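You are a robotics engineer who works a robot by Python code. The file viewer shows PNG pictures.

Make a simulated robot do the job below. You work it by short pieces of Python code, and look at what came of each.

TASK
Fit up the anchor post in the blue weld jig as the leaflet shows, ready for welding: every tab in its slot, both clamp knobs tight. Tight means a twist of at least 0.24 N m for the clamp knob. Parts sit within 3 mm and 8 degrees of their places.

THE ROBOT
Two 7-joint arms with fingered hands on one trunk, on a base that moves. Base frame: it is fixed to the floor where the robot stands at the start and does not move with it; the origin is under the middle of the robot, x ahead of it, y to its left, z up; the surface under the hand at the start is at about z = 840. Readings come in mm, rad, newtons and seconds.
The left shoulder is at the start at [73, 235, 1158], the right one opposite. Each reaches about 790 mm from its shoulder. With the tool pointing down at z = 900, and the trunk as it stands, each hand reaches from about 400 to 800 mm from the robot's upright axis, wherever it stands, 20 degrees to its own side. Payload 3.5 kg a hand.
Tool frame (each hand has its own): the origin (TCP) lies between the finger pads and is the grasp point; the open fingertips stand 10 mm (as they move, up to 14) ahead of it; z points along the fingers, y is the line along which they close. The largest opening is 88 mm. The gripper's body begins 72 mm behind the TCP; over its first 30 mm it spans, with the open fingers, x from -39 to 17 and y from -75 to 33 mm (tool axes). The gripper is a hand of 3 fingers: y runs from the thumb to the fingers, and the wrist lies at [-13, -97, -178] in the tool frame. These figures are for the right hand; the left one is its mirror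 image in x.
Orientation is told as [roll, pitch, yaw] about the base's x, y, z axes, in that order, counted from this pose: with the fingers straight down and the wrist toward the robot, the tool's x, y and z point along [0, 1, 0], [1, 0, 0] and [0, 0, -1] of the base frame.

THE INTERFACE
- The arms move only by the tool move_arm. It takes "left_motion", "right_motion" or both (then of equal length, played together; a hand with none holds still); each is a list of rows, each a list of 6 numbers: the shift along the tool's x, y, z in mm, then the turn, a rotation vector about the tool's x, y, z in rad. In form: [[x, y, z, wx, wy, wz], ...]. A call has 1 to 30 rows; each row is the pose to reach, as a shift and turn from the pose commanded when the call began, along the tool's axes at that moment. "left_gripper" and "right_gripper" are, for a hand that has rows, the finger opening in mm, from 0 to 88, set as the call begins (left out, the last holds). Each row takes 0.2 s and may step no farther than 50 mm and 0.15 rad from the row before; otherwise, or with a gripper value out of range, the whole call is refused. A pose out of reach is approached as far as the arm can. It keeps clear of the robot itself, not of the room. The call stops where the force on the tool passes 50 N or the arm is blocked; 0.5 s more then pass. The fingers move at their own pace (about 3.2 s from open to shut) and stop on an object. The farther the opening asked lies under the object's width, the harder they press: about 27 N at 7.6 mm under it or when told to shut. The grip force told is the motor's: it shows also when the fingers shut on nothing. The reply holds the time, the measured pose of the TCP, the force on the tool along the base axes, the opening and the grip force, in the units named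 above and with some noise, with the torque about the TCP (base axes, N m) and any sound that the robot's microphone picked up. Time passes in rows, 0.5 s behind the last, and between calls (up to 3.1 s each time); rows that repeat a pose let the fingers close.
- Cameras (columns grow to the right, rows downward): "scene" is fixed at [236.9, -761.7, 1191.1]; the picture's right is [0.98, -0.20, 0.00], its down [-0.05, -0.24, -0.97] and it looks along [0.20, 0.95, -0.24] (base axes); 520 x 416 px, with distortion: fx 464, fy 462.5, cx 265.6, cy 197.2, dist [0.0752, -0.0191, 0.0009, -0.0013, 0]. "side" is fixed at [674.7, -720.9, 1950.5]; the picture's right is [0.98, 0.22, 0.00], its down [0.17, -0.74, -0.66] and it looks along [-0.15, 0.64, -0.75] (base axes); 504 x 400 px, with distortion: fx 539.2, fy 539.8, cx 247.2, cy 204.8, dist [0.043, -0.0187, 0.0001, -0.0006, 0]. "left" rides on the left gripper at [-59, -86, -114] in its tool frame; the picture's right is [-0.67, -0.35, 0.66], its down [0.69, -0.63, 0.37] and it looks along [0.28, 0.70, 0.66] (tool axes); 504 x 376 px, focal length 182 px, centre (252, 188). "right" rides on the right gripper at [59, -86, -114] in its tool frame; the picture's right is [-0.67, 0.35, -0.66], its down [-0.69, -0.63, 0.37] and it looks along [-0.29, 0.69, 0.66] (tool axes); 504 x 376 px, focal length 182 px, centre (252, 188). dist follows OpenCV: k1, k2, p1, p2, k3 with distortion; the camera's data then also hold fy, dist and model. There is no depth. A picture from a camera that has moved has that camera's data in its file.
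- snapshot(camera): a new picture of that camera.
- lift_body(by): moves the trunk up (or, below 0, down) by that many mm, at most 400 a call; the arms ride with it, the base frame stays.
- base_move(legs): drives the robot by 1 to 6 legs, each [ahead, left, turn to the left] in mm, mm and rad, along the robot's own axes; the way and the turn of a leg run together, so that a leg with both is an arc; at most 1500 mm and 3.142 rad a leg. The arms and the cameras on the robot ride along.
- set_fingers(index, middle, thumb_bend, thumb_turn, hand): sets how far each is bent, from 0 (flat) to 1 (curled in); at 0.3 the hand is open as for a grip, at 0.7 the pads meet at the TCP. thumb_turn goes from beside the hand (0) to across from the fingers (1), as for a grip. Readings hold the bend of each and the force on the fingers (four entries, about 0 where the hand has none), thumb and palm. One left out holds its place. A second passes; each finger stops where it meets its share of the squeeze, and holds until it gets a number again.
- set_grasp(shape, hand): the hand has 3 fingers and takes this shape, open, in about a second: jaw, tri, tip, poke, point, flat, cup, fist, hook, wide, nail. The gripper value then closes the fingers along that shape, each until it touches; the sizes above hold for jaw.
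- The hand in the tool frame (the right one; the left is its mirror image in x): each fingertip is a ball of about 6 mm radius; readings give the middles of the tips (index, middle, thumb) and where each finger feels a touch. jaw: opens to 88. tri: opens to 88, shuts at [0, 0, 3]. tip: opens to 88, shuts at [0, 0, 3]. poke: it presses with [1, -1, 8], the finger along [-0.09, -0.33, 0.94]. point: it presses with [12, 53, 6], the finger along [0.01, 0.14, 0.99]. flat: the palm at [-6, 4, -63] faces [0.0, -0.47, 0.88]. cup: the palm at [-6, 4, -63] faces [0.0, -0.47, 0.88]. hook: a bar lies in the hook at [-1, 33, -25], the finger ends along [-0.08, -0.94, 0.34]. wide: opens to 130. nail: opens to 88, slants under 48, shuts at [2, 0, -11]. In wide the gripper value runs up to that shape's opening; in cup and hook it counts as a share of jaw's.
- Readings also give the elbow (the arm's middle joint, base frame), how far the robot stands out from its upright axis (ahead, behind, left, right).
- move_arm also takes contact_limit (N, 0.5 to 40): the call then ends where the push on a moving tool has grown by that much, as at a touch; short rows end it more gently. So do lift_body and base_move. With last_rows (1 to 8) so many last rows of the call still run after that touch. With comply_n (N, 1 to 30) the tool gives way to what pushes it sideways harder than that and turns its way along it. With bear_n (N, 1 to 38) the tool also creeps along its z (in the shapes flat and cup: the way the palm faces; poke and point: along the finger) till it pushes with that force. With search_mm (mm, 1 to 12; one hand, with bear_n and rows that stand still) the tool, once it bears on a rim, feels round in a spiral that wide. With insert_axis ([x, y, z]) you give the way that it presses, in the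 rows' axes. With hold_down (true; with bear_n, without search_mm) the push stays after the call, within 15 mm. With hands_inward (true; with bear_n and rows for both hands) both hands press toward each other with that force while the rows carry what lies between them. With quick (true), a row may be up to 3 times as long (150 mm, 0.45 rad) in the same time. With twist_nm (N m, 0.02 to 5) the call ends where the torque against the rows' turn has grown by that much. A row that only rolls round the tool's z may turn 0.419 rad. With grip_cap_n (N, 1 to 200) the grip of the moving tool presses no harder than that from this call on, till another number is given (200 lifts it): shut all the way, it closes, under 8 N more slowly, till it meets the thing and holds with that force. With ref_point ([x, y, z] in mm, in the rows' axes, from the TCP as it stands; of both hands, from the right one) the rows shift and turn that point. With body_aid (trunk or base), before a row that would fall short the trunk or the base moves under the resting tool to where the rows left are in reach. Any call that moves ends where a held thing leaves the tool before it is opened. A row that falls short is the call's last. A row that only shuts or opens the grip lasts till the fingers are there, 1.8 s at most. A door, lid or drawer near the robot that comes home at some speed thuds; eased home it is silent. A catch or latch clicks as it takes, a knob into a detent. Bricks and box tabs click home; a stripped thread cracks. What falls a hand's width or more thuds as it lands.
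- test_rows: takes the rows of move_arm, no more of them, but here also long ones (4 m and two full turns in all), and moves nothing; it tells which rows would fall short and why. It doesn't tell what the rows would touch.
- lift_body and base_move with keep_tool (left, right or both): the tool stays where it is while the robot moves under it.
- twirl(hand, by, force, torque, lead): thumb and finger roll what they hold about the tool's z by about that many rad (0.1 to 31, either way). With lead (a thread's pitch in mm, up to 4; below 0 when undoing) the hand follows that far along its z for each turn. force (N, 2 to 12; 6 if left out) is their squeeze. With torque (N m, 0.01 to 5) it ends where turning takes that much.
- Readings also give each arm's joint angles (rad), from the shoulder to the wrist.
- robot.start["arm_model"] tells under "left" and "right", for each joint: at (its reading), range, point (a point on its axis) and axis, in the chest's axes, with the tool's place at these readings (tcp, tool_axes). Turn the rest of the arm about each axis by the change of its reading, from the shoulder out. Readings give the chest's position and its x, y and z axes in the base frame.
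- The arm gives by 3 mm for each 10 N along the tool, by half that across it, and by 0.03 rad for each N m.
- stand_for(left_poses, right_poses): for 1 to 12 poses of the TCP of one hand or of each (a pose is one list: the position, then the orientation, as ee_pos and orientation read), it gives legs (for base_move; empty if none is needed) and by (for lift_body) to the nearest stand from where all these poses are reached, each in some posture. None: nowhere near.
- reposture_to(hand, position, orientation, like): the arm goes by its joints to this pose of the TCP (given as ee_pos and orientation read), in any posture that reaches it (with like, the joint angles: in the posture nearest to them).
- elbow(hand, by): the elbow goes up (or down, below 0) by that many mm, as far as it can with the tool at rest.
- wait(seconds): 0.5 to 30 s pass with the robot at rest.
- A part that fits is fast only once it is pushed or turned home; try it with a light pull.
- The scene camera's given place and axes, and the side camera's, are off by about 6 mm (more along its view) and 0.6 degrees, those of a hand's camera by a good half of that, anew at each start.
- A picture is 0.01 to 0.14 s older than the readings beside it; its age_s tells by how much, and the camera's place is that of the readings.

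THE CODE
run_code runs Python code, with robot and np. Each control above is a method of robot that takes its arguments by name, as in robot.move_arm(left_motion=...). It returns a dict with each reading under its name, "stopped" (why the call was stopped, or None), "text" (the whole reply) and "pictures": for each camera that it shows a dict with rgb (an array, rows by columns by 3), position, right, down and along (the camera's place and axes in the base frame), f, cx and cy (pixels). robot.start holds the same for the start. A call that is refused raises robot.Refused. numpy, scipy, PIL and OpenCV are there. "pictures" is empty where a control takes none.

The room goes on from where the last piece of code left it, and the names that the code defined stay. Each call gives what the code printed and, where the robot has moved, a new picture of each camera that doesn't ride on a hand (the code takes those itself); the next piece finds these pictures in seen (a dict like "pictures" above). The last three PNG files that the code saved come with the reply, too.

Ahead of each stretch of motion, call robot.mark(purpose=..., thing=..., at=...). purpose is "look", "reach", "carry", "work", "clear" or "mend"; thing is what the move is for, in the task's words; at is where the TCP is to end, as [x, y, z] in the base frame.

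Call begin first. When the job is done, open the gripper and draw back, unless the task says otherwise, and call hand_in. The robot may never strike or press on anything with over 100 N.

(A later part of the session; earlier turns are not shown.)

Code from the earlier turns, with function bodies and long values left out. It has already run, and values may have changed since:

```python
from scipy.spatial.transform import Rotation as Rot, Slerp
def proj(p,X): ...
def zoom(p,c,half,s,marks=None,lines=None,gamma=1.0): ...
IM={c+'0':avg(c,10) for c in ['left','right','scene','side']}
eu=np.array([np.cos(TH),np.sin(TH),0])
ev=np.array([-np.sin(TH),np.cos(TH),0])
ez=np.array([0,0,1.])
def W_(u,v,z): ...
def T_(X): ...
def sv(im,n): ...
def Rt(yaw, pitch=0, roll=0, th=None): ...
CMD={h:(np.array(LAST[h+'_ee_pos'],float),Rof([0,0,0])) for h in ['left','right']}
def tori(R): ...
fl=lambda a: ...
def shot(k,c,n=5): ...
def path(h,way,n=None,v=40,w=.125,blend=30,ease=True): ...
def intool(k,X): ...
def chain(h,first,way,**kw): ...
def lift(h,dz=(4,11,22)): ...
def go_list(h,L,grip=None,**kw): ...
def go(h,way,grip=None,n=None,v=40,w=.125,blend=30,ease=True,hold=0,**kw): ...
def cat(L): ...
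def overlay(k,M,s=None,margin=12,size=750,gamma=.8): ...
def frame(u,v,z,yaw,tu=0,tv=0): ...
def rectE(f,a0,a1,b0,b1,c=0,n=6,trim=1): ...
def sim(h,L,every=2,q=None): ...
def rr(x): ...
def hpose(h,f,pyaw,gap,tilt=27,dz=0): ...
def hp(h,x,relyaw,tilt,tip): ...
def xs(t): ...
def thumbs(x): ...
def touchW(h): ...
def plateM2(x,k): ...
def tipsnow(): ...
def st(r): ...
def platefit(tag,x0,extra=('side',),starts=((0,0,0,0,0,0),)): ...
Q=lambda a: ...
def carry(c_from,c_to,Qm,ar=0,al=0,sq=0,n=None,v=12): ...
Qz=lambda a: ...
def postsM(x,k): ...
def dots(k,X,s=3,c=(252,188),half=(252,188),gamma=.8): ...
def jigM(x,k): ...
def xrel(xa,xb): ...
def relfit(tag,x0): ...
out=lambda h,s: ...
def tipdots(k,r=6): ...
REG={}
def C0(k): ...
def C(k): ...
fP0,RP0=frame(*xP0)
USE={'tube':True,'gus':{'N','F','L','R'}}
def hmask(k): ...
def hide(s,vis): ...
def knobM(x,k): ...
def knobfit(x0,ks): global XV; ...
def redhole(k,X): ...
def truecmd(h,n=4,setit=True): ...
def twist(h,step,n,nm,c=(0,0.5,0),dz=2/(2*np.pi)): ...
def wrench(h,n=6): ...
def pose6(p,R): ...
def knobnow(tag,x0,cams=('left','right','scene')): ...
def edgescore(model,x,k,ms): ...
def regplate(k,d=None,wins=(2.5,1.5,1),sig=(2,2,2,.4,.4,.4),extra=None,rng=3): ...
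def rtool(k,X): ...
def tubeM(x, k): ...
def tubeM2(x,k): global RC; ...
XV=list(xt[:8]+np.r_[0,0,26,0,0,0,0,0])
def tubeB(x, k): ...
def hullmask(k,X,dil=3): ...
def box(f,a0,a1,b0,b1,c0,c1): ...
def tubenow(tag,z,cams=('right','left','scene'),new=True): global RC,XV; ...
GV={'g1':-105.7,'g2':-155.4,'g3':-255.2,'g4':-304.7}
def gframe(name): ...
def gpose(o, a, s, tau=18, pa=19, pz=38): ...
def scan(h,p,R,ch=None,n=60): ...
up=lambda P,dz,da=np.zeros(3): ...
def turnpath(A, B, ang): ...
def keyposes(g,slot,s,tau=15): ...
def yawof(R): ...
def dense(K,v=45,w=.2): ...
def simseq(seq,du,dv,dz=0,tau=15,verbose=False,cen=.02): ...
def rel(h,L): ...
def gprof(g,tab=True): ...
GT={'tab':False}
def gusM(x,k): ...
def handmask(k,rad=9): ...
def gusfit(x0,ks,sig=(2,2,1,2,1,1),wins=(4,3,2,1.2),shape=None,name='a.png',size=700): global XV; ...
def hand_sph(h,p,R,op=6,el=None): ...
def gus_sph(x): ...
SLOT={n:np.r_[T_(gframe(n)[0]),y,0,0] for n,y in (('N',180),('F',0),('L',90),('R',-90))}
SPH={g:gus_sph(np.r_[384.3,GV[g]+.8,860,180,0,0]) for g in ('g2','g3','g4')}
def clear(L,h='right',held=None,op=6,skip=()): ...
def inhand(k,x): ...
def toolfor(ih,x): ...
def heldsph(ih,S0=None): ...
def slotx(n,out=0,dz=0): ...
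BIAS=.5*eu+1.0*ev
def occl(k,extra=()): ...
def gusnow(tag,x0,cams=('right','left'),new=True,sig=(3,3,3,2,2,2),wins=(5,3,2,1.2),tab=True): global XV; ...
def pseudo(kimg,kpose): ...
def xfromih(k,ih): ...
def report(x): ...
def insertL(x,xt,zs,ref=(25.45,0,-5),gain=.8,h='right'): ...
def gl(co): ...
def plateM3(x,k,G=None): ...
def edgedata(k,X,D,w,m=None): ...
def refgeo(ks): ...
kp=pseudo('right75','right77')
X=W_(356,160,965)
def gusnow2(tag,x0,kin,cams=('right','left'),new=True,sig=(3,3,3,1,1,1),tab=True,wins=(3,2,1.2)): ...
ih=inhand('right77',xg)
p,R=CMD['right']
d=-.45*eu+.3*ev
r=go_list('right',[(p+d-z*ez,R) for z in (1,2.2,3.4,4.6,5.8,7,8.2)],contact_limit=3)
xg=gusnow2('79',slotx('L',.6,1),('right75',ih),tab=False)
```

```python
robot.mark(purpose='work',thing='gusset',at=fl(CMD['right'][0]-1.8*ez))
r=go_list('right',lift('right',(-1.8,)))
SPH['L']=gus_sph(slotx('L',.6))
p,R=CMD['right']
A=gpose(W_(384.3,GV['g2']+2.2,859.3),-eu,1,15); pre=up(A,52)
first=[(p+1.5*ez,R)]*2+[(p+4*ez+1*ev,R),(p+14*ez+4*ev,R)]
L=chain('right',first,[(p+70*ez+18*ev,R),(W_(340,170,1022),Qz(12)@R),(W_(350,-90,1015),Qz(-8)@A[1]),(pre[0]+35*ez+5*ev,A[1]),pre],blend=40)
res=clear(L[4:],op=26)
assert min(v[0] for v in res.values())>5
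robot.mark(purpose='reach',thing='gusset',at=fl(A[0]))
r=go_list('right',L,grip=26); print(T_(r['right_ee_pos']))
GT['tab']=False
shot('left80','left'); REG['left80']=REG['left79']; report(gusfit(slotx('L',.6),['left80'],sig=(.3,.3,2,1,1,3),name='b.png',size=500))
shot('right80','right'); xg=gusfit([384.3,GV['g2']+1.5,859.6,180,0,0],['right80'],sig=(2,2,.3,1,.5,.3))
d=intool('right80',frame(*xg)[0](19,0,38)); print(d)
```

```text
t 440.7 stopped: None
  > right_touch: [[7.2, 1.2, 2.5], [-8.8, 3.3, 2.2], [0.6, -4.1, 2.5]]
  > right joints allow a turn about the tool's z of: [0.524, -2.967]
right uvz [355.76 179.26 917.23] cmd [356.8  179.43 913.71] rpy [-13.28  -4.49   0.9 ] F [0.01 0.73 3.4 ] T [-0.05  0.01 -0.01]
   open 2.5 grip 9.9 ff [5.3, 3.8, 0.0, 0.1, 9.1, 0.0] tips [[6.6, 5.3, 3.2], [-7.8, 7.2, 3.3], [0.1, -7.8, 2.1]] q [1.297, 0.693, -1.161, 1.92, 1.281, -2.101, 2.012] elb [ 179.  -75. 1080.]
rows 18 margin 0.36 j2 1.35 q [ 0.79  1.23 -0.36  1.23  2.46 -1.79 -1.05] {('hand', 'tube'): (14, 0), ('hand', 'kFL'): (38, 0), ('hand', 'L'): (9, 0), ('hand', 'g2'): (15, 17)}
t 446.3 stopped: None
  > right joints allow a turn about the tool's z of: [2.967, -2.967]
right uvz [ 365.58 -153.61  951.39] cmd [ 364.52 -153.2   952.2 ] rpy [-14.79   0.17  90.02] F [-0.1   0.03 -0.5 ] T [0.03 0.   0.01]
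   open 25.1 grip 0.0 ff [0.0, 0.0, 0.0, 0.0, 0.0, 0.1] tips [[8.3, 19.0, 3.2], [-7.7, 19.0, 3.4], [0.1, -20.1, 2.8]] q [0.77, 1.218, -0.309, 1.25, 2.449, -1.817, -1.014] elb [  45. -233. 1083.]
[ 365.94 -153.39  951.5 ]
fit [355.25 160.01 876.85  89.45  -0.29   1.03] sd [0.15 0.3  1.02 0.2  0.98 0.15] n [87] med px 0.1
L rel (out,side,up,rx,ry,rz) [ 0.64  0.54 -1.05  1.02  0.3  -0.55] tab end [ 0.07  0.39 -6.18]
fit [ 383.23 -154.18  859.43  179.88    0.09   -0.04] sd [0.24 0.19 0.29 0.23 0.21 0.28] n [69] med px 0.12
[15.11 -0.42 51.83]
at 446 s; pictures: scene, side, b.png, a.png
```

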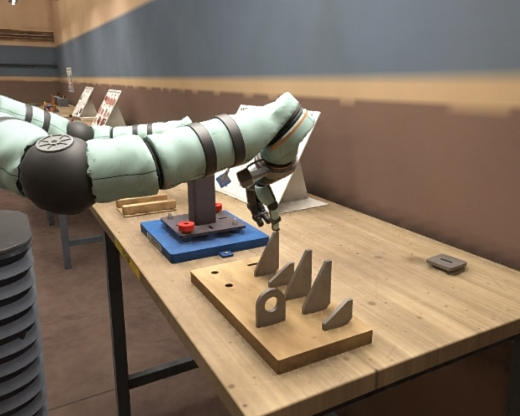

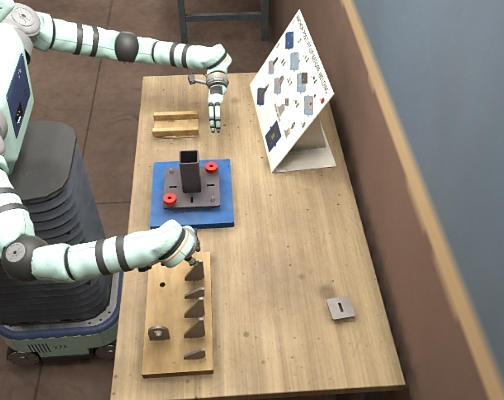

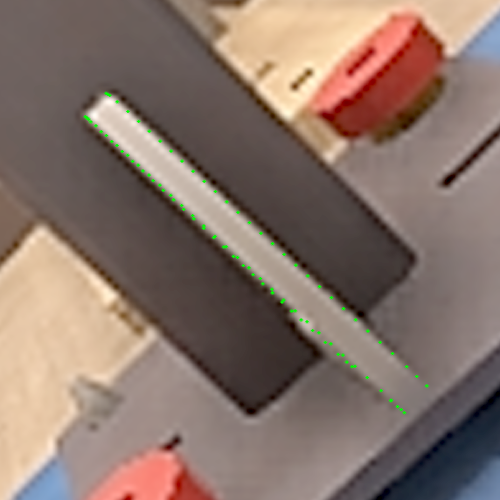

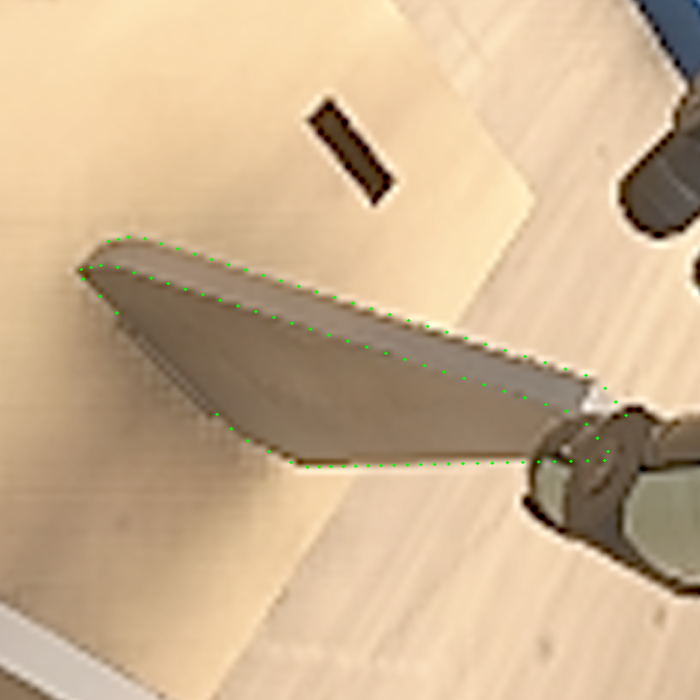

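```python
def pickg(g,d,xg,tag,s=1):
    p,R=CMD['right']; tgt=p+R@(d-np.array([.8,-.5,2.3]))
    robot.mark(purpose='reach',thing='gusset',at=fl(tgt))
    r=go('right',[(tgt,R)],n=5); GT['tab']=False; k='right'+tag+'a'
    shot(k,'right'); xg=gusfit(np.r_[xg[:2],859.6,180,0,0],[k],sig=(2,2,.5,1,.5,.2),name='b.png',size=500); d=intool(k,frame(*xg)[0](19,0,38)); print(d)
    e=d-np.array([.8,-.5,2.3]); assert np.abs(e).max()<4.5
    r=go_list('right',[(tgt+R@e*.6,R)]*3,grip=0,grip_cap_n=10); ff=r['right_finger forces']
    assert r['right_opening']<9
    SPH.pop(g,None); return xg
def liftg(slot,xg,tag,s=1):
    robot.mark(purpose='carry',thing='gusset',at=fl(gpose(*gframe(slot),s,15)[0]))
    r=go_list('right',[CMD['right']]+lift('right',(2,5,9,16,28))); k='right'+tag
    shot(k,'right'); GT['tab']=True
    x=gusfit(xg+[0,0,28,0,0,0],[k],sig=(2,2,.7,2,4,2),wins=(6,4,2,1.2)); ih=inhand(k,x); print('in hand',ih[0],np.degrees(Rot.from_matrix(ih[1]).as_euler('xyz'))); return ih
ihL=ih; print('last hold',ihL[0],np.degrees(Rot.from_matrix(ihL[1]).as_euler('xyz')))
xg=pickg('g2',d,xg,'81'); ih=liftg('N',xg,'81')
```

```text
last hold [-8.68 -2.73 41.11] [-174.67   13.48    1.42]
t 447.6 stopped: None
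  > right joints allow a turn about the tool's z of: [4.538, -2.967]
right uvz [ 363.52 -153.23  899.63] cmd [ 363.52 -153.12  900.65] rpy [-14.87   0.1   90.  ] F [-0.24  0.6   0.1 ] T [ 0.02 -0.01  0.  ]
   open 25.1 grip 0.1 ff [0.1, 0.0, 0.0, 0.1, 0.1, 0.1] tips [[8.3, 19.0, 3.2], [-7.7, 19.0, 3.4], [0.1, -20.1, 2.8]] q [0.693, 1.148, -0.295, 1.223, 2.36, -1.747, -1.115] elb [  41. -227. 1057.]
fit [ 382.9  -154.2   859.49  179.62    0.1     0.01] sd [0.29 0.37 0.48 0.39 0.31 0.2 ] n [30] med px 0.08
[ 0.18 -0.91  2.17]
t 449.6 stopped: None
  > left_mean force: [-0.23, -0.24, 0.2]
  > right_mean force: [0.06, -0.19, -0.13]
  > right_touch: [[8.0, 2.2, 4.0], [-7.6, 2.2, 2.8], [0.1, -4.0, 2.4]]
  > right joints allow a turn about the tool's z of: [4.538, -2.967]
right uvz [ 363.7  -153.83  900.02] cmd [ 363.85 -153.36  900.82] rpy [-14.87   0.1   89.99] F [ 0.68  0.52 -0.6 ] T [0.01 0.02 0.  ]
   open 0.0 grip 10.6 ff [5.8, 4.6, 0.0, 0.0, 10.0, 0.0] tips [[7.7, 5.2, 4.3], [-7.6, 6.1, 3.0], [0.5, -7.6, 3.1]] q [0.695, 1.148, -0.295, 1.222, 2.361, -1.749, -1.115] elb [  42. -224. 1057.]
t 451.2 stopped: None
  > right_touch: [[7.7, 0.7, 4.2], [-8.1, 1.6, 2.9], [-0.2, -3.8, 3.3]]
  > right joints allow a turn about the tool's z of: [3.142, -2.967]
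right uvz [ 364.33 -154.29  930.49] cmd [ 363.85 -153.36  928.82] rpy [-14.92   0.11  90.01] F [ 0.25  0.13 -0.1 ] T [-0.03  0.02  0.02]
   open 0.0 grip 9.9 ff [5.6, 4.5, 0.0, 0.0, 10.1, 0.1] tips [[7.7, 5.2, 4.3], [-7.6, 6.1, 3.0], [0.5, -7.6, 3.1]] q [0.726, 1.194, -0.297, 1.248, 2.41, -1.785, -1.058] elb [  43. -230. 1069.]
fit [ 383.93 -154.6   887.72  177.37   -8.63    0.17] sd [0.61 0.45 0.67 0.85 0.9  1.31] n [28] med px 0.25
in hand [-7.92 -0.24 46.38] [-170.78   14.68    2.72]
at 451 s; pictures: scene, side, b.png, a.png
```

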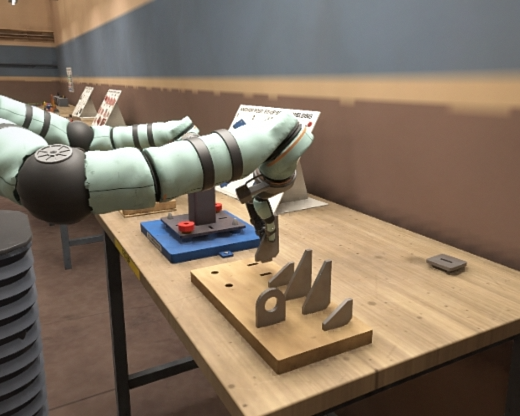

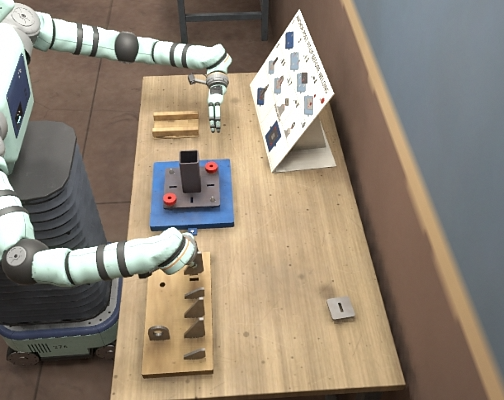

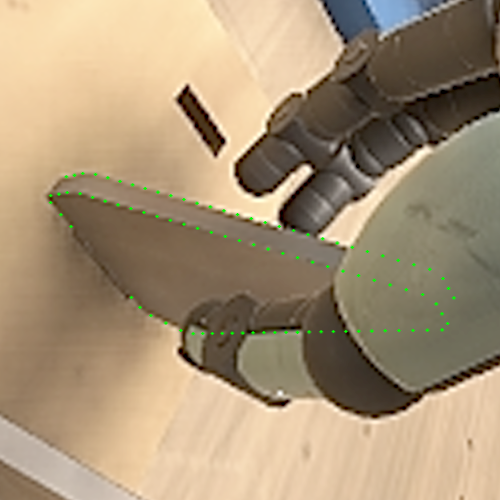

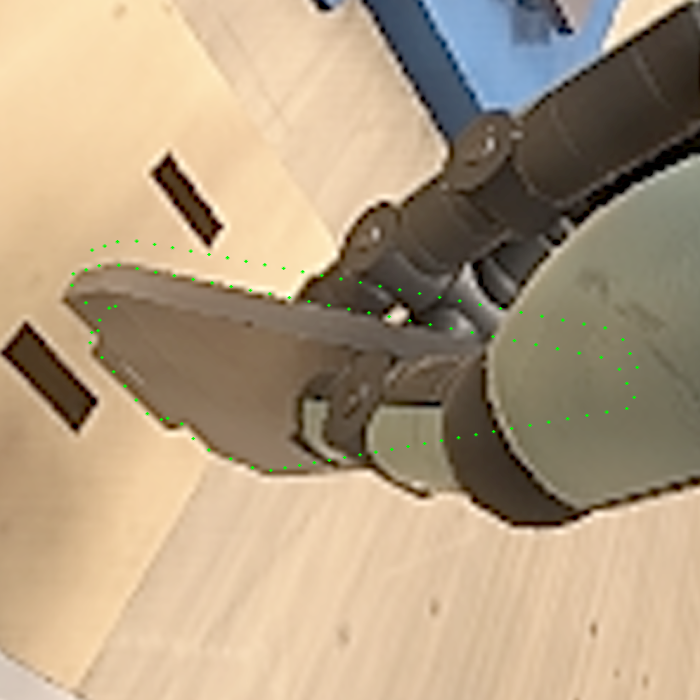

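```python
from scipy.optimize import differential_evolution
def aboutx(x0,z,ref=(19,0,38)):
    c=frame(*x0)[0](*ref)+W_(*z[:3]); a=np.array(x0[3:6])+z[3:]; return np.r_[T_(c-frame(0,0,0,*a)[1]@np.array(ref,float)),a]
def globfit(model,x0,ks,w=(2,2,1.5,6,10,5),ref=(19,0,38),it=35):
    global XV
    XV=list(x0); ms={k:handmask(k) for k in ks if k[0]!='s'}; w=np.array(w,float)
    z=differential_evolution(lambda z:-sum(edgescore(model,aboutx(x0,z,ref),k,ms) for k in ks),list(zip(-w,w)),seed=0,maxiter=it,popsize=10,tol=1e-3,polish=False).x
    return aboutx(x0,z,ref)
shot('scene81','scene')
x1=globfit(gusM,xg+[0,0,30,0,0,0],['right81']); print(x1)
x=gusfit(x1,['right81'],sig=(1,1,.7,2,4,2),wins=(2,1.2)); ih=inhand('right81',x); print('in hand',ih[0],np.degrees(Rot.from_matrix(ih[1]).as_euler('xyz')),ih[0]+ih[1]@[19,0,38],ihL[0]+ihL[1]@[19,0,38])
x=gusfit(x1,['right81','scene81'],sig=(1,1,.7,2,4,2),wins=(2,1.2))
```

```text
[ 385.51 -154.57  889.77  181.05   -2.1    -3.96]
fit [ 385.81 -154.    890.    181.38   -0.79   -3.68] sd [0.44 0.36 0.59 0.6  0.63 1.08] n [42] med px 0.09
in hand [-10.33   0.36  44.66] [-179.6    11.26   -1.42] [0.89 0.35 3.68] [ 0.89  1.04 -0.11]
fit [ 386.04 -153.69  888.88  181.35   -1.17   -1.91] sd [0.19 0.23 0.27 0.39 0.5  0.44] n [41, 80] med px 0.16
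at 451 s; pictures: a.png
```

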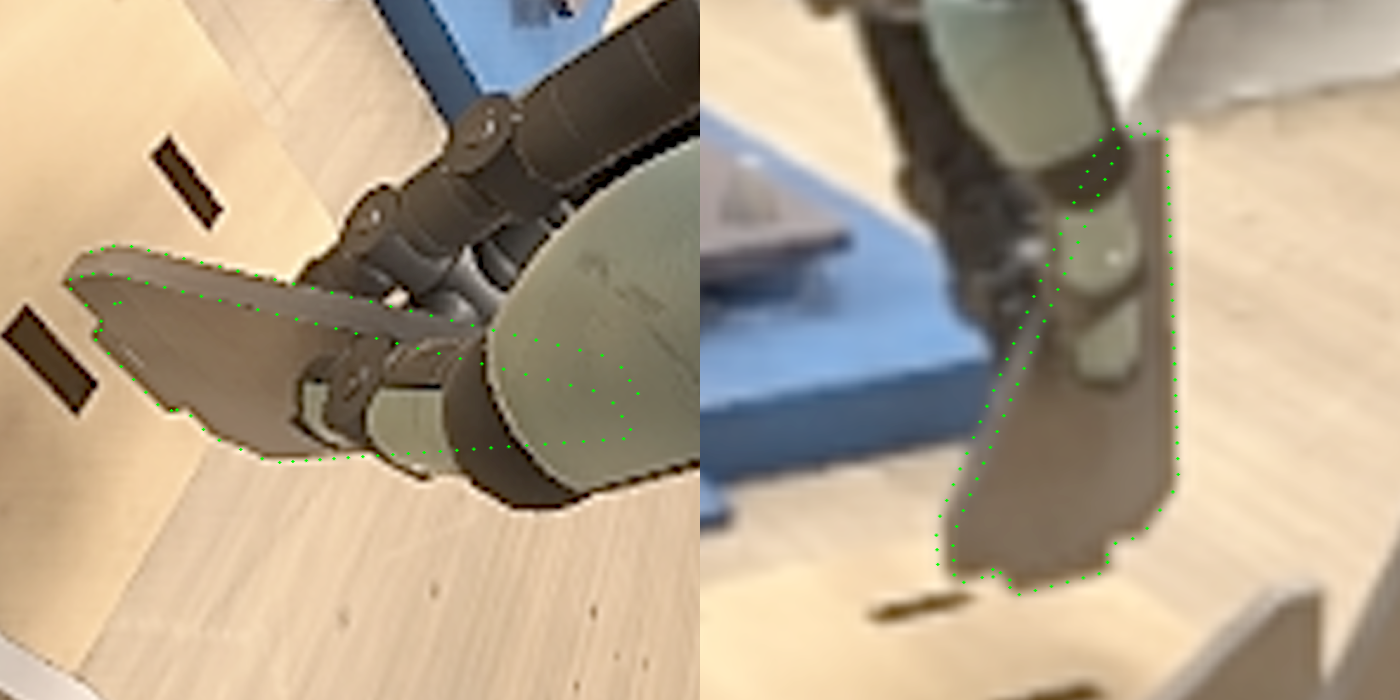

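```python
ih=inhand('right81',x); ih=(ih[0]+[1,-1,-1.5],ih[1])
Hv=toolfor(ih,slotx('N',4,11)); Hv=(Hv[0]+BIAS,Hv[1]); print(T_(Hv[0]),tori(Hv[1]))
Rc=CMD['right'][1]
L=path('right',[(W_(355,-120,968),Rc),(W_(297,100,970),Hv[1]),(Hv[0]+30*ez-4*eu,Hv[1]),Hv],blend=30)
res=clear(L,held=heldsph(ih)); assert min(v[0] for v in res.values())>0
r=go_list('right',L); print(T_(r['right_ee_pos']))
USE['gus']={'N','F','R'}
xg=gusnow2('82',slotx('N',4,11),('right81',ih),cams=('right','left','scene'))
```

```text
[308.29 135.39 929.97] [-13.02  -1.06  88.65]
rows 11 margin 0.44 j2 1.24 q [ 0.88  0.95 -0.61  1.95  1.85 -1.4  -0.27] {('held', 'rack'): (29, 0), ('hand', 'tube'): (9, 10), ('held', 'kNR'): (24, 7), ('held', 'tube'): (1, 10), ('held', 'plate'): (3, 10), ('hand', 'L'): (31, 10), ('held', 'L'): (32, 10), ('hand', 'kNR'): (36, 10)}
t 454.6 stopped: None
  > right_touch: [[8.6, 0.6, 3.4], [-8.2, 2.0, 2.4], [0.4, -3.7, 3.2]]
  > right joints allow a turn about the tool's z of: [2.618, -4.014]
right uvz [307.57 134.82 929.99] cmd [308.29 135.39 929.97] rpy [-12.85  -1.06  88.67] F [-0.83  0.36 -1.6 ] T [ 0.04 -0.    0.  ]
   open 0.0 grip 10.0 ff [5.5, 4.5, 0.0, 0.0, 10.0, 0.1] tips [[7.7, 5.2, 4.3], [-7.6, 6.1, 3.0], [0.5, -7.6, 3.1]] q [0.869, 0.955, -0.599, 1.96, 1.852, -1.408, -0.265] elb [  92. -177. 1034.]
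[308.75 134.61 929.8 ]
fit [355.27 137.05 876.99  -0.2    0.01  -0.05] sd [0.05 0.04 0.09 0.04 0.07 0.06] n [104] med px 0.09
fit [354.84 134.11 879.11  -0.14   0.16   0.04] sd [0.14 0.28 0.12 0.09 0.08 0.08] n [94] med px 0.09
fit [356.01 134.4  877.65  -0.04  -0.03   0.09] sd [0.22 0.44 0.18 0.08 0.06 0.06] n [127] med px 0.1
from the hold: N rel (out,side,up,rx,ry,rz) [ 3.8   2.33 11.89  0.01 -0.22  0.22] tab end [3.26 2.43 6.99]
fit [ 327.43  132.15  889.42 -179.14   -0.72    0.69] sd [0.12 0.18 0.13 0.28 0.3  0.19] n [41, 34, 82, 79] med px 0.25
N rel (out,side,up,rx,ry,rz) [ 3.36  2.22 11.52  0.71 -0.69  0.86] tab end [2.87 2.66 6.83]
at 455 s; pictures: scene, side, a.png
```

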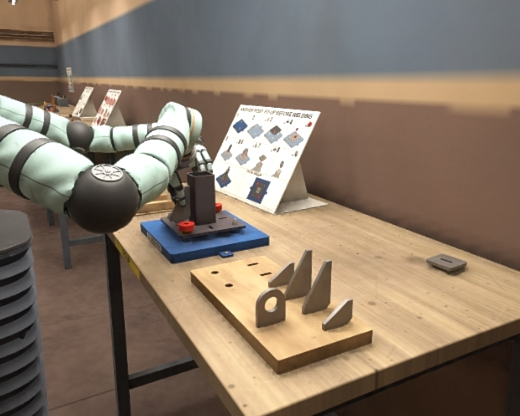

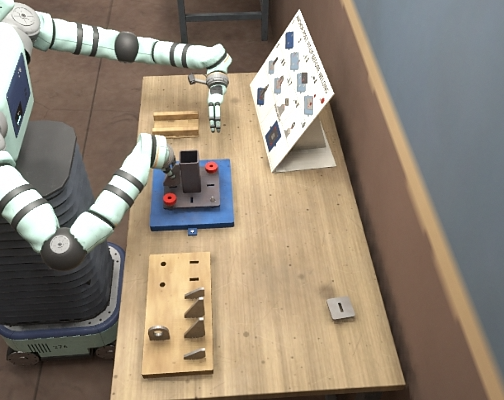

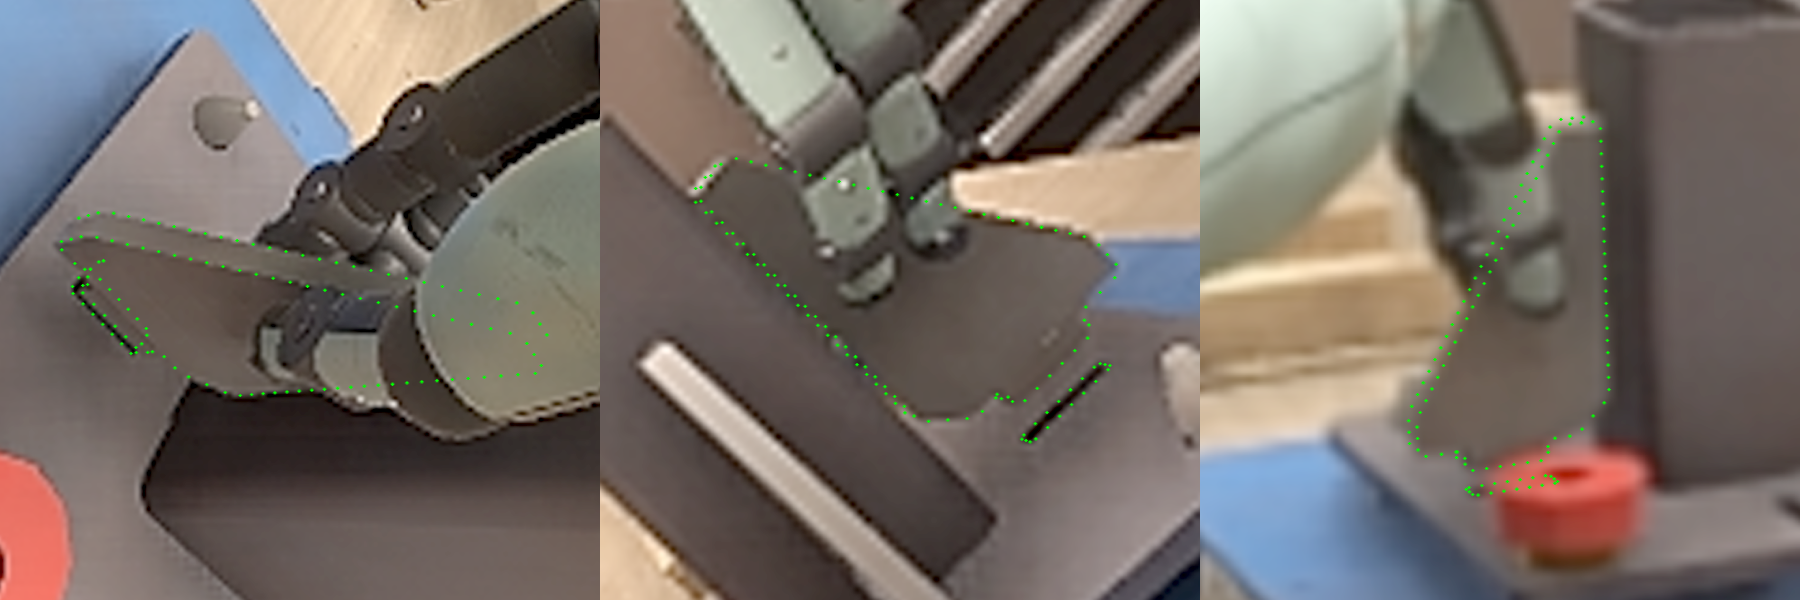

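```python
x=gusfit(xg,['right82p','right82','left82','scene82'],sig=(3,3,3,2,2,2),wins=(2,1.2,1),shape=[1.5,1.5,1,1,1,1,1,1],name='b.png'); report(x)
```

```text
fit [ 327.8   132.44  890.02 -178.23   -0.56    0.32   47.05   73.3     9.42    9.81    7.94   15.28   35.04    5.51] sd [0.23 0.18 0.24 0.32 0.34 0.31 0.24 0.3  0.32 0.36 0.36 0.31 0.31 0.25] n [39, 38, 76, 78] med px 0.2
N rel (out,side,up,rx,ry,rz) [ 2.99  1.94 12.12  0.56 -0.33  1.77] tab end [2.46 2.77 7.27]
at 455 s; pictures: b.png
```

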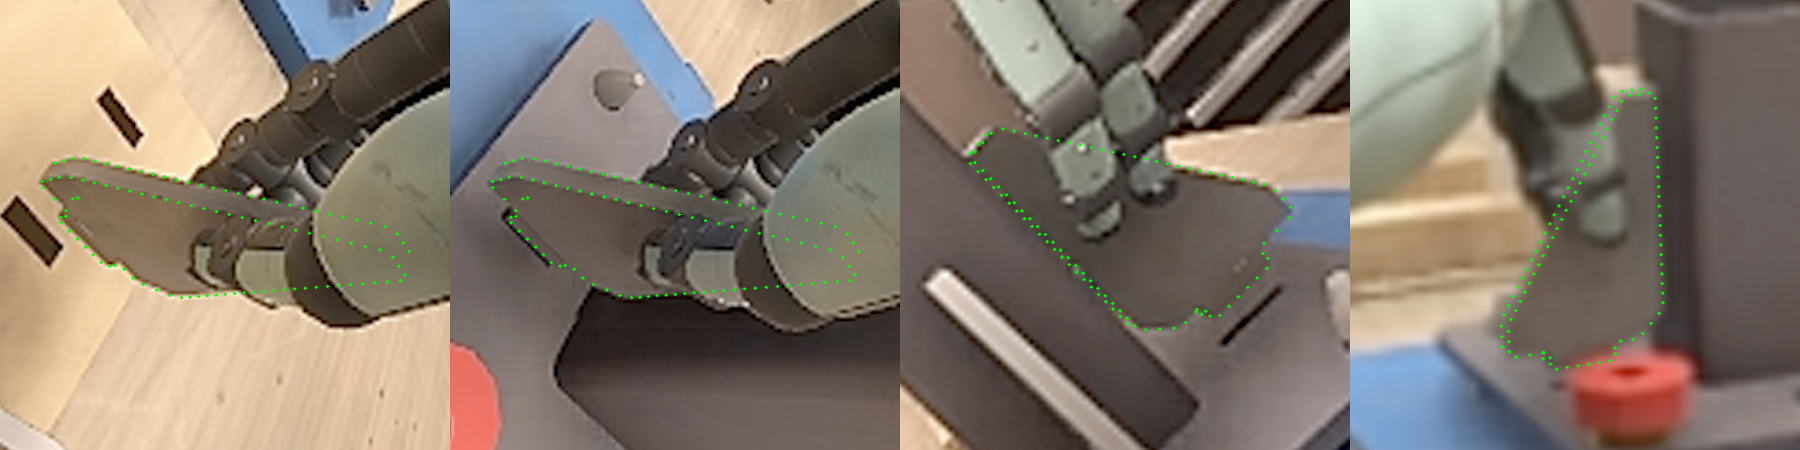

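```python
ih=inhand('right82',xg)
L=insertL(xg,slotx('N',.8),(9,7.3),gain=.7)
r=go_list('right',L)
xg=gusnow2('83',slotx('N',.8,7.3),('right81',ih),cams=('right','left','scene'))
```

```text
t 455.2 stopped: None
  > right_touch: [[8.4, 1.3, 4.3], [-7.9, 0.9, 2.4], [0.4, -3.4, 3.1]]
  > right joints allow a turn about the tool's z of: [2.618, -4.014]
right uvz [310.52 137.39 926.71] cmd [310.56 137.59 925.52] rpy [-13.53  -1.79  88.21] F [-0.15 -0.48 -0.3 ] T [ 0.   -0.03  0.02]
   open 0.0 grip 9.6 ff [5.6, 4.5, 0.1, 0.1, 10.0, 0.0] tips [[7.7, 5.2, 4.3], [-7.6, 6.1, 3.0], [0.5, -7.6, 3.1]] q [0.845, 0.93, -0.579, 1.955, 1.82, -1.403, -0.274] elb [  91. -174. 1028.]
fit [355.23 137.34 878.31  -0.15   0.03  -0.14] sd [0.06 0.05 0.09 0.05 0.08 0.07] n [103] med px 0.09
fit [354.94 134.24 879.11  -0.18   0.2    0.08] sd [0.14 0.28 0.12 0.08 0.08 0.08] n [94] med px 0.1
fit [356.05 134.4  877.57  -0.05  -0.05   0.09] sd [0.22 0.44 0.18 0.08 0.06 0.06] n [130] med px 0.11
from the hold: N rel (out,side,up,rx,ry,rz) [-0.13 -0.44  7.2   0.02 -0.08  0.34] tab end [-0.67 -0.29  2.24]
fit [ 330.8   134.54  885.15 -179.76   -0.3     0.06] sd [0.12 0.17 0.14 0.28 0.3  0.18] n [41, 38, 68, 76] med px 0.24
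N rel (out,side,up,rx,ry,rz) [-0.01 -0.16  7.25  0.3  -0.06  0.24] tab end [-0.56 -0.03  2.28]
at 455 s; pictures: scene, side, a.png
```

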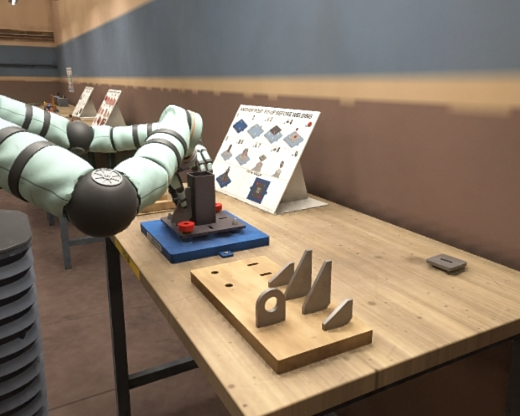

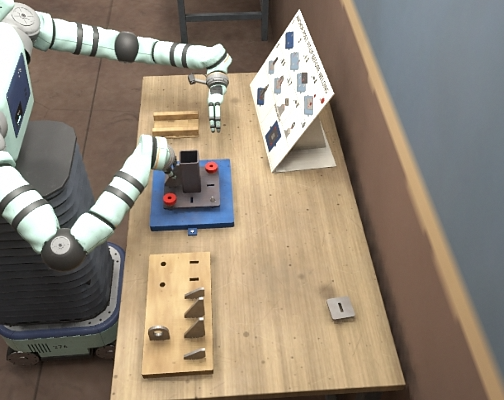

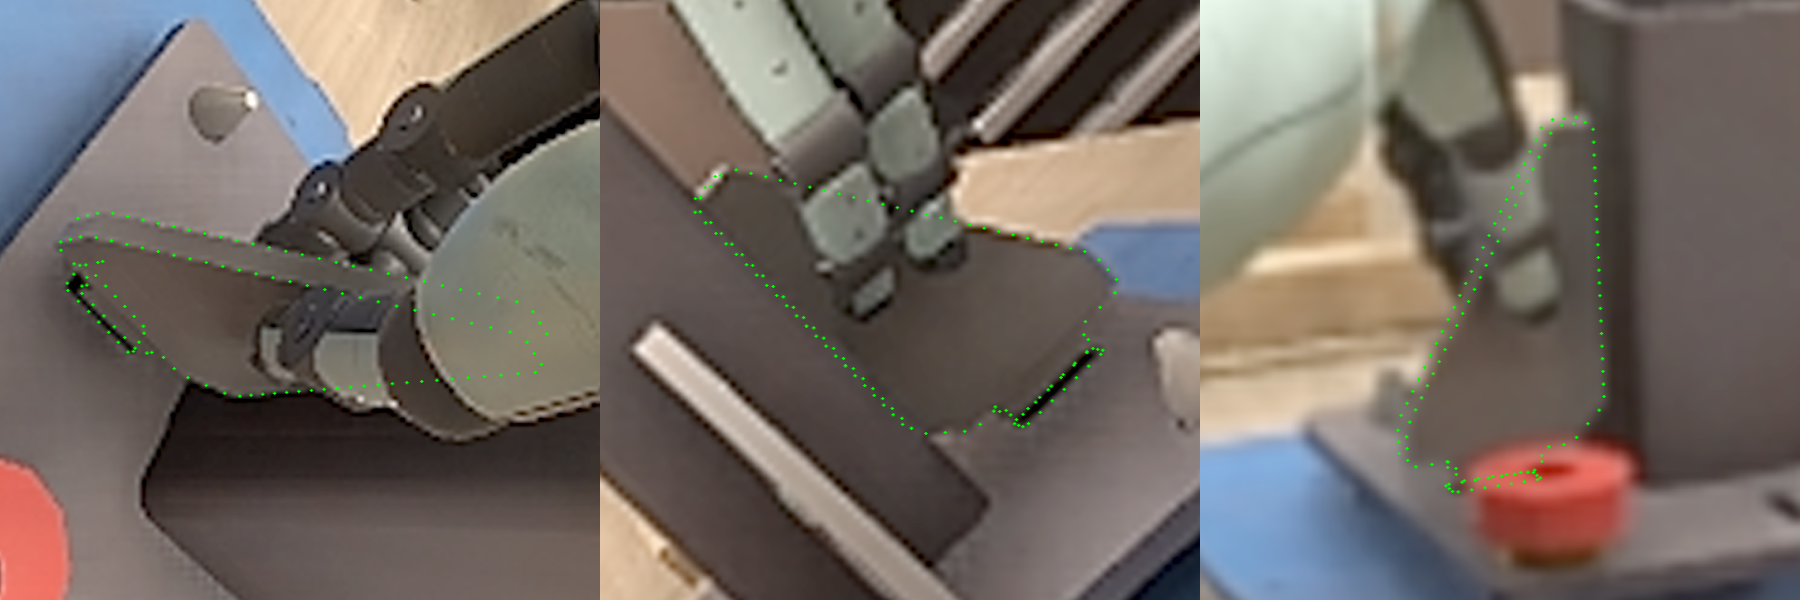

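```python
p,R=CMD['right']; d=-.6*eu
r=go_list('right',[(p+d-z*ez,R) for z in (1,2.3,3.6,4.9,6.2,7.5,8.8,10)],contact_limit=4); print(T_(r['right_ee_pos']))
xg=gusnow2('84',slotx('N',.6,1),('right81',ih),cams=('right','left','scene'),tab=False); truecmd('right')
```

```text
t 457.6 stopped: stopped in row 8 (right hand): the force on the tool changed by as much as was asked; the commanded pose now lies on the row's line, as far along as the tool got
  > right_touch: [[8.4, 0.7, 3.7], [-8.3, 1.7, 2.5], [0.1, -4.4, 3.3]]
  > right joints allow a turn about the tool's z of: [2.618, -4.014]
  > stopped in row 8 (right hand): the force on the tool changed by as much as was asked; the commanded pose now lies on the row's line, as far along as the tool got
right uvz [309.36 137.32 918.55] cmd [309.85 137.16 918.78] rpy [-13.6   -1.88  88.14] F [-0.03 -0.1   0.5 ] T [-0.03 -0.   -0.01]
   open 0.0 grip 10.3 ff [5.9, 4.7, 0.1, 0.0, 10.5, 0.0] tips [[7.7, 5.2, 4.3], [-7.6, 6.1, 3.0], [0.5, -7.6, 3.1]] q [0.827, 0.925, -0.583, 1.955, 1.801, -1.393, -0.286] elb [  88. -173. 1022.]
[310.3  136.96 919.3 ]
fit [355.61 137.06 877.71  -0.24   0.07  -0.07] sd [0.06 0.05 0.09 0.05 0.08 0.07] n [101] med px 0.09
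fit [354.82 134.23 879.11  -0.14   0.19   0.05] sd [0.14 0.28 0.12 0.08 0.08 0.07] n [99] med px 0.1
fit [356.09 134.4  877.56  -0.04  -0.05   0.09] sd [0.22 0.44 0.18 0.08 0.06 0.06] n [126] med px 0.11
from the hold: N rel (out,side,up,rx,ry,rz) [ 1.38 -0.64 -0.35 -0.02  0.05  0.35] tab end [ 0.82 -0.48 -5.38]
fit [ 329.31  135.47  877.43 -178.67   -0.67    0.87] sd [0.12 0.21 0.14 0.3  0.31 0.2 ] n [30, 27, 61, 70] med px 0.24
N rel (out,side,up,rx,ry,rz) [ 1.48 -1.09 -0.47  0.66 -0.88  1.33] tab end [ 0.99 -0.45 -5.07]
right true cmd [309.79 137.33 917.98] [-13.48  -1.57  88.06] rms 0.09 | mine [309.85 137.16 918.78] [-13.59  -1.88  88.15]
at 458 s; pictures: scene, side, a.png
```

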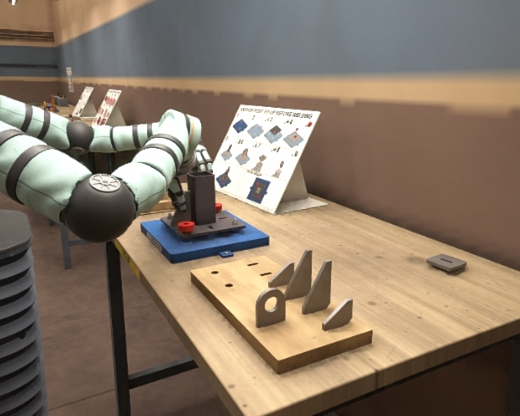

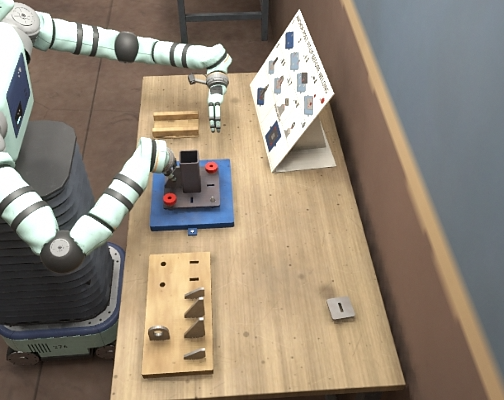

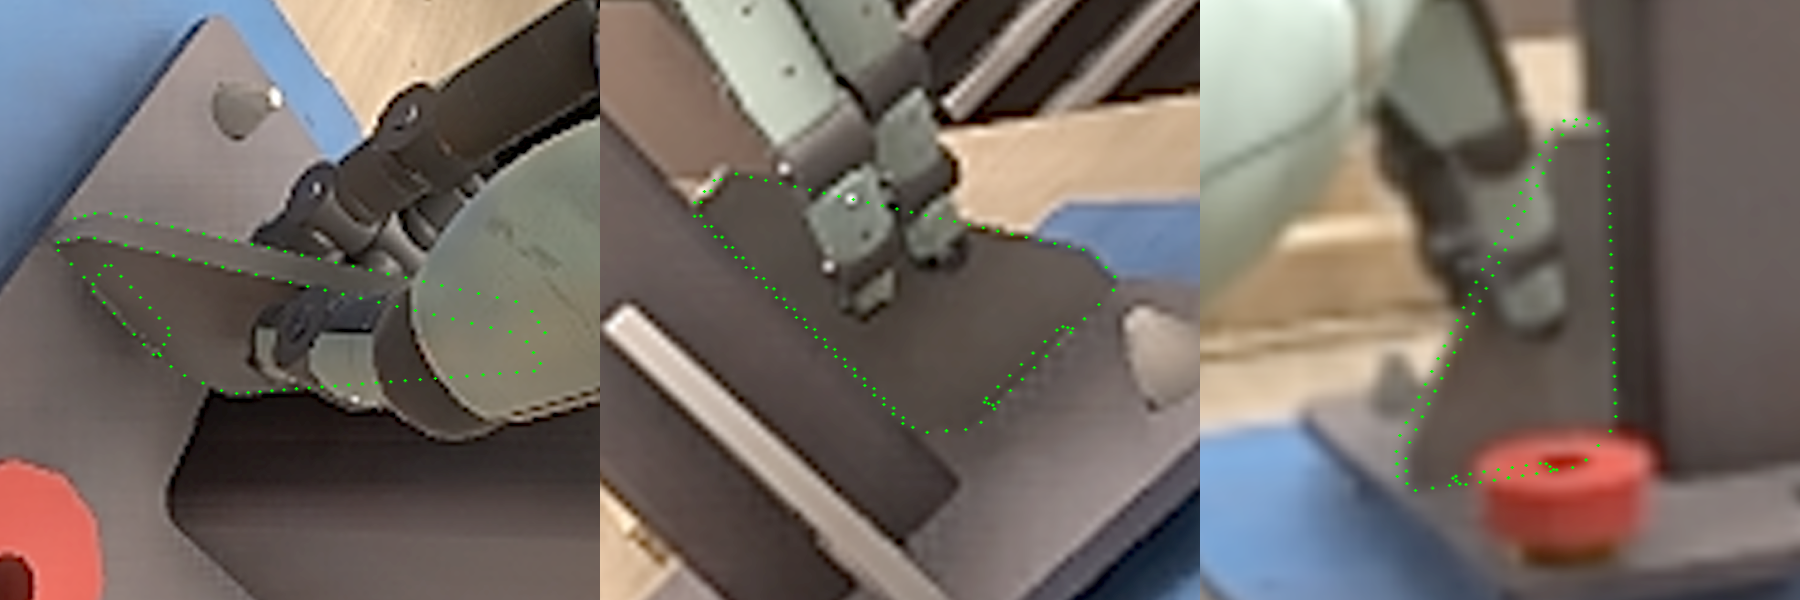

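```python
SPH['N']=gus_sph(slotx('N',.6)); USE['gus']={'F','R'}
p,R=CMD['right']
A=gpose(W_(383.3,GV['g4']+1.5,859.5),-eu,-1,15); pre=up(A,52)
first=[(p+.5*ez,R)]*2+[(p+4*ez-1*eu,R),(p+16*ez-4*eu,R),(p+38*ez-9*eu,R)]
L=chain('right',first,[(W_(290,115,1000),Qz(-14)@R),(W_(335,-100,1005),Rt(0,-10)),(pre[0]+35*ez+15*ev,Qz(8)@A[1]),pre],blend=40,n=25,ease=False)
print(max(Rot.from_matrix(a[1].T@b[1]).magnitude() for a,b in zip(L[:-1],L[1:])))
clear(L[4:],op=26); clear([A],op=26); sim('right',L,4);
```

```text
0.1246021257399188
rows 26 margin 0.33 j2 1.52 q [ 0.69  1.32 -0.41  1.5   1.33 -1.94  2.48] {('hand', 'tube'): (16, 0), ('hand', 'L'): (38, 0), ('hand', 'N'): (14, 0), ('hand', 'g3'): (25, 25), ('hand', 'g4'): (15, 25)}
rows 1 margin 0.79 j2 0.72 q [ 0.57  0.72  0.25  1.46  0.69 -2.07  2.06] {('hand', 'rack'): (30, 0), ('hand', 'eye'): (37, 0), ('hand', 's2'): (13, 0), ('hand', 'g3'): (6, 0), ('hand', 'g4'): (9, 0)}
0 [ 0.83  0.91 -0.59  1.94  1.8  -1.4  -0.29] 0.000 [  91. -171. 1022.]
4 [ 0.9   0.97 -0.57  2.    1.87 -1.43 -0.2 ] 0.000 [  97. -178. 1045.]
8 [ 0.81  1.22 -0.45  2.18  1.72 -1.34  0.29] 0.000 [  53. -228. 1088.]
12 [ 0.59  1.4  -0.29  2.18  1.52 -1.22  0.66] 0.000 [  -2. -257. 1111.]
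16 [ 0.45  1.5  -0.2   2.11  1.37 -1.23  1.1 ] 0.000 [ -30. -267. 1131.]
20 [ 0.43  1.52 -0.2   2.02  1.27 -1.4   1.59] 0.000 [ -34. -268. 1134.]
24 [ 0.53  1.47 -0.28  1.85  1.31 -1.66  2.02] 0.000 [ -18. -263. 1126.]
28 [ 0.69  1.38 -0.37  1.57  1.38 -1.91  2.38] 0.000 [  13. -251. 1112.]
29 [ 0.69  1.32 -0.42  1.5   1.33 -1.94  2.48] 0.000 [  22. -245. 1098.]
at 458 s; pictures: none, as the robot has not moved
```

```python
L=chain('right',first,[(W_(292,122,982),Qz(-6)@R),(W_(310,40,985),Rt(58,-3,-6)),(W_(415,-110,985),Rt(0,0)),(pre[0]+30*ez+12*ev+8*eu,Qz(8)@A[1]),pre],blend=40,n=25,ease=False)
print(max(Rot.from_matrix(a[1].T@b[1]).magnitude() for a,b in zip(L[:-1],L[1:])))
res=clear(L[4:],op=24); assert min(v[0] for v in res.values())>8
robot.mark(purpose='reach',thing='gusset',at=fl(A[0]))
r=go_list('right',L,grip=24); print(T_(r['right_ee_pos']))
GT['tab']=False
for c_ in ('left','scene'): shot(c_+'85',c_); regplate(c_+'85',extra=occl(c_+'85'),**({'wins':(2,1.2,1),'sig':(.5,.5,.5,.1,.1,.1)} if c_[0]=='s' else {}))
report(gusfit(slotx('N',.6),['left85','scene85'],sig=(1,.3,2,1,1,2),name='b.png',size=500,wins=(2,1.2)))
shot('right85','right'); x1=globfit(gusM,[383.3,GV['g4']+1.5,859.6,180,0,0],['right85'],w=(4,4,.2,.5,.5,.2),it=15); xg=gusfit(x1,['right85'],sig=(2,2,.3,1,.5,.3),wins=(2,1.2))
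d=intool('right85',frame(*xg)[0](19,0,38)); print(d)
```

```text
0.12583742214239935
rows 26 margin 0.43 j2 1.45 q [ 0.78  1.41 -0.6   1.5   1.38 -1.84  2.51] {('hand', 'tube'): (12, 3), ('hand', 'L'): (38, 0), ('hand', 'N'): (13, 0), ('hand', 'g3'): (25, 25), ('hand', 'g4'): (14, 25)}
t 465.2 stopped: None
  > right joints allow a turn about the tool's z of: [0.524, -1.222]
right uvz [ 363.25 -302.11  951.45] cmd [ 363.52 -303.2   952.4 ] rpy [ 15.27   0.21 -89.91] F [ 0.33 -0.62  0.  ] T [ 0.03 -0.01 -0.02]
   open 23.5 grip 0.0 ff [0.0, 0.1, 0.0, 0.1, 0.0, 0.0] tips [[7.7, 17.7, 2.9], [-8.3, 17.9, 3.8], [0.2, -19.2, 2.4]] q [0.785, 1.433, -0.618, 1.525, 1.395, -1.824, 2.52] elb [  18. -249. 1130.]
[ 365.86 -302.8   952.2 ]
fit [354.78 134.4  879.14  -0.17   0.22   0.03] sd [0.14 0.28 0.12 0.08 0.08 0.07] n [98] med px 0.09
fit [356.01 134.41 877.63  -0.04  -0.03   0.09] sd [0.22 0.44 0.18 0.08 0.06 0.06] n [126] med px 0.1
fit [329.15 134.02 877.89 179.18   0.16  -0.11] sd [0.14 0.28 0.16 0.62 0.52 0.19] n [82, 85] med px 0.21
N rel (out,side,up,rx,ry,rz) [ 1.64  0.35 -0.01 -0.16  0.11 -0.82] tab end [ 1.07 -0.02 -5.06]
fit [ 381.17 -306.16  859.8   179.53   -0.38    0.28] sd [0.12 0.25 0.29 0.37 0.27 0.14] n [61] med px 0.19
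[-14.98   3.83  51.42]
at 465 s; pictures: scene, side, b.png, a.png
```

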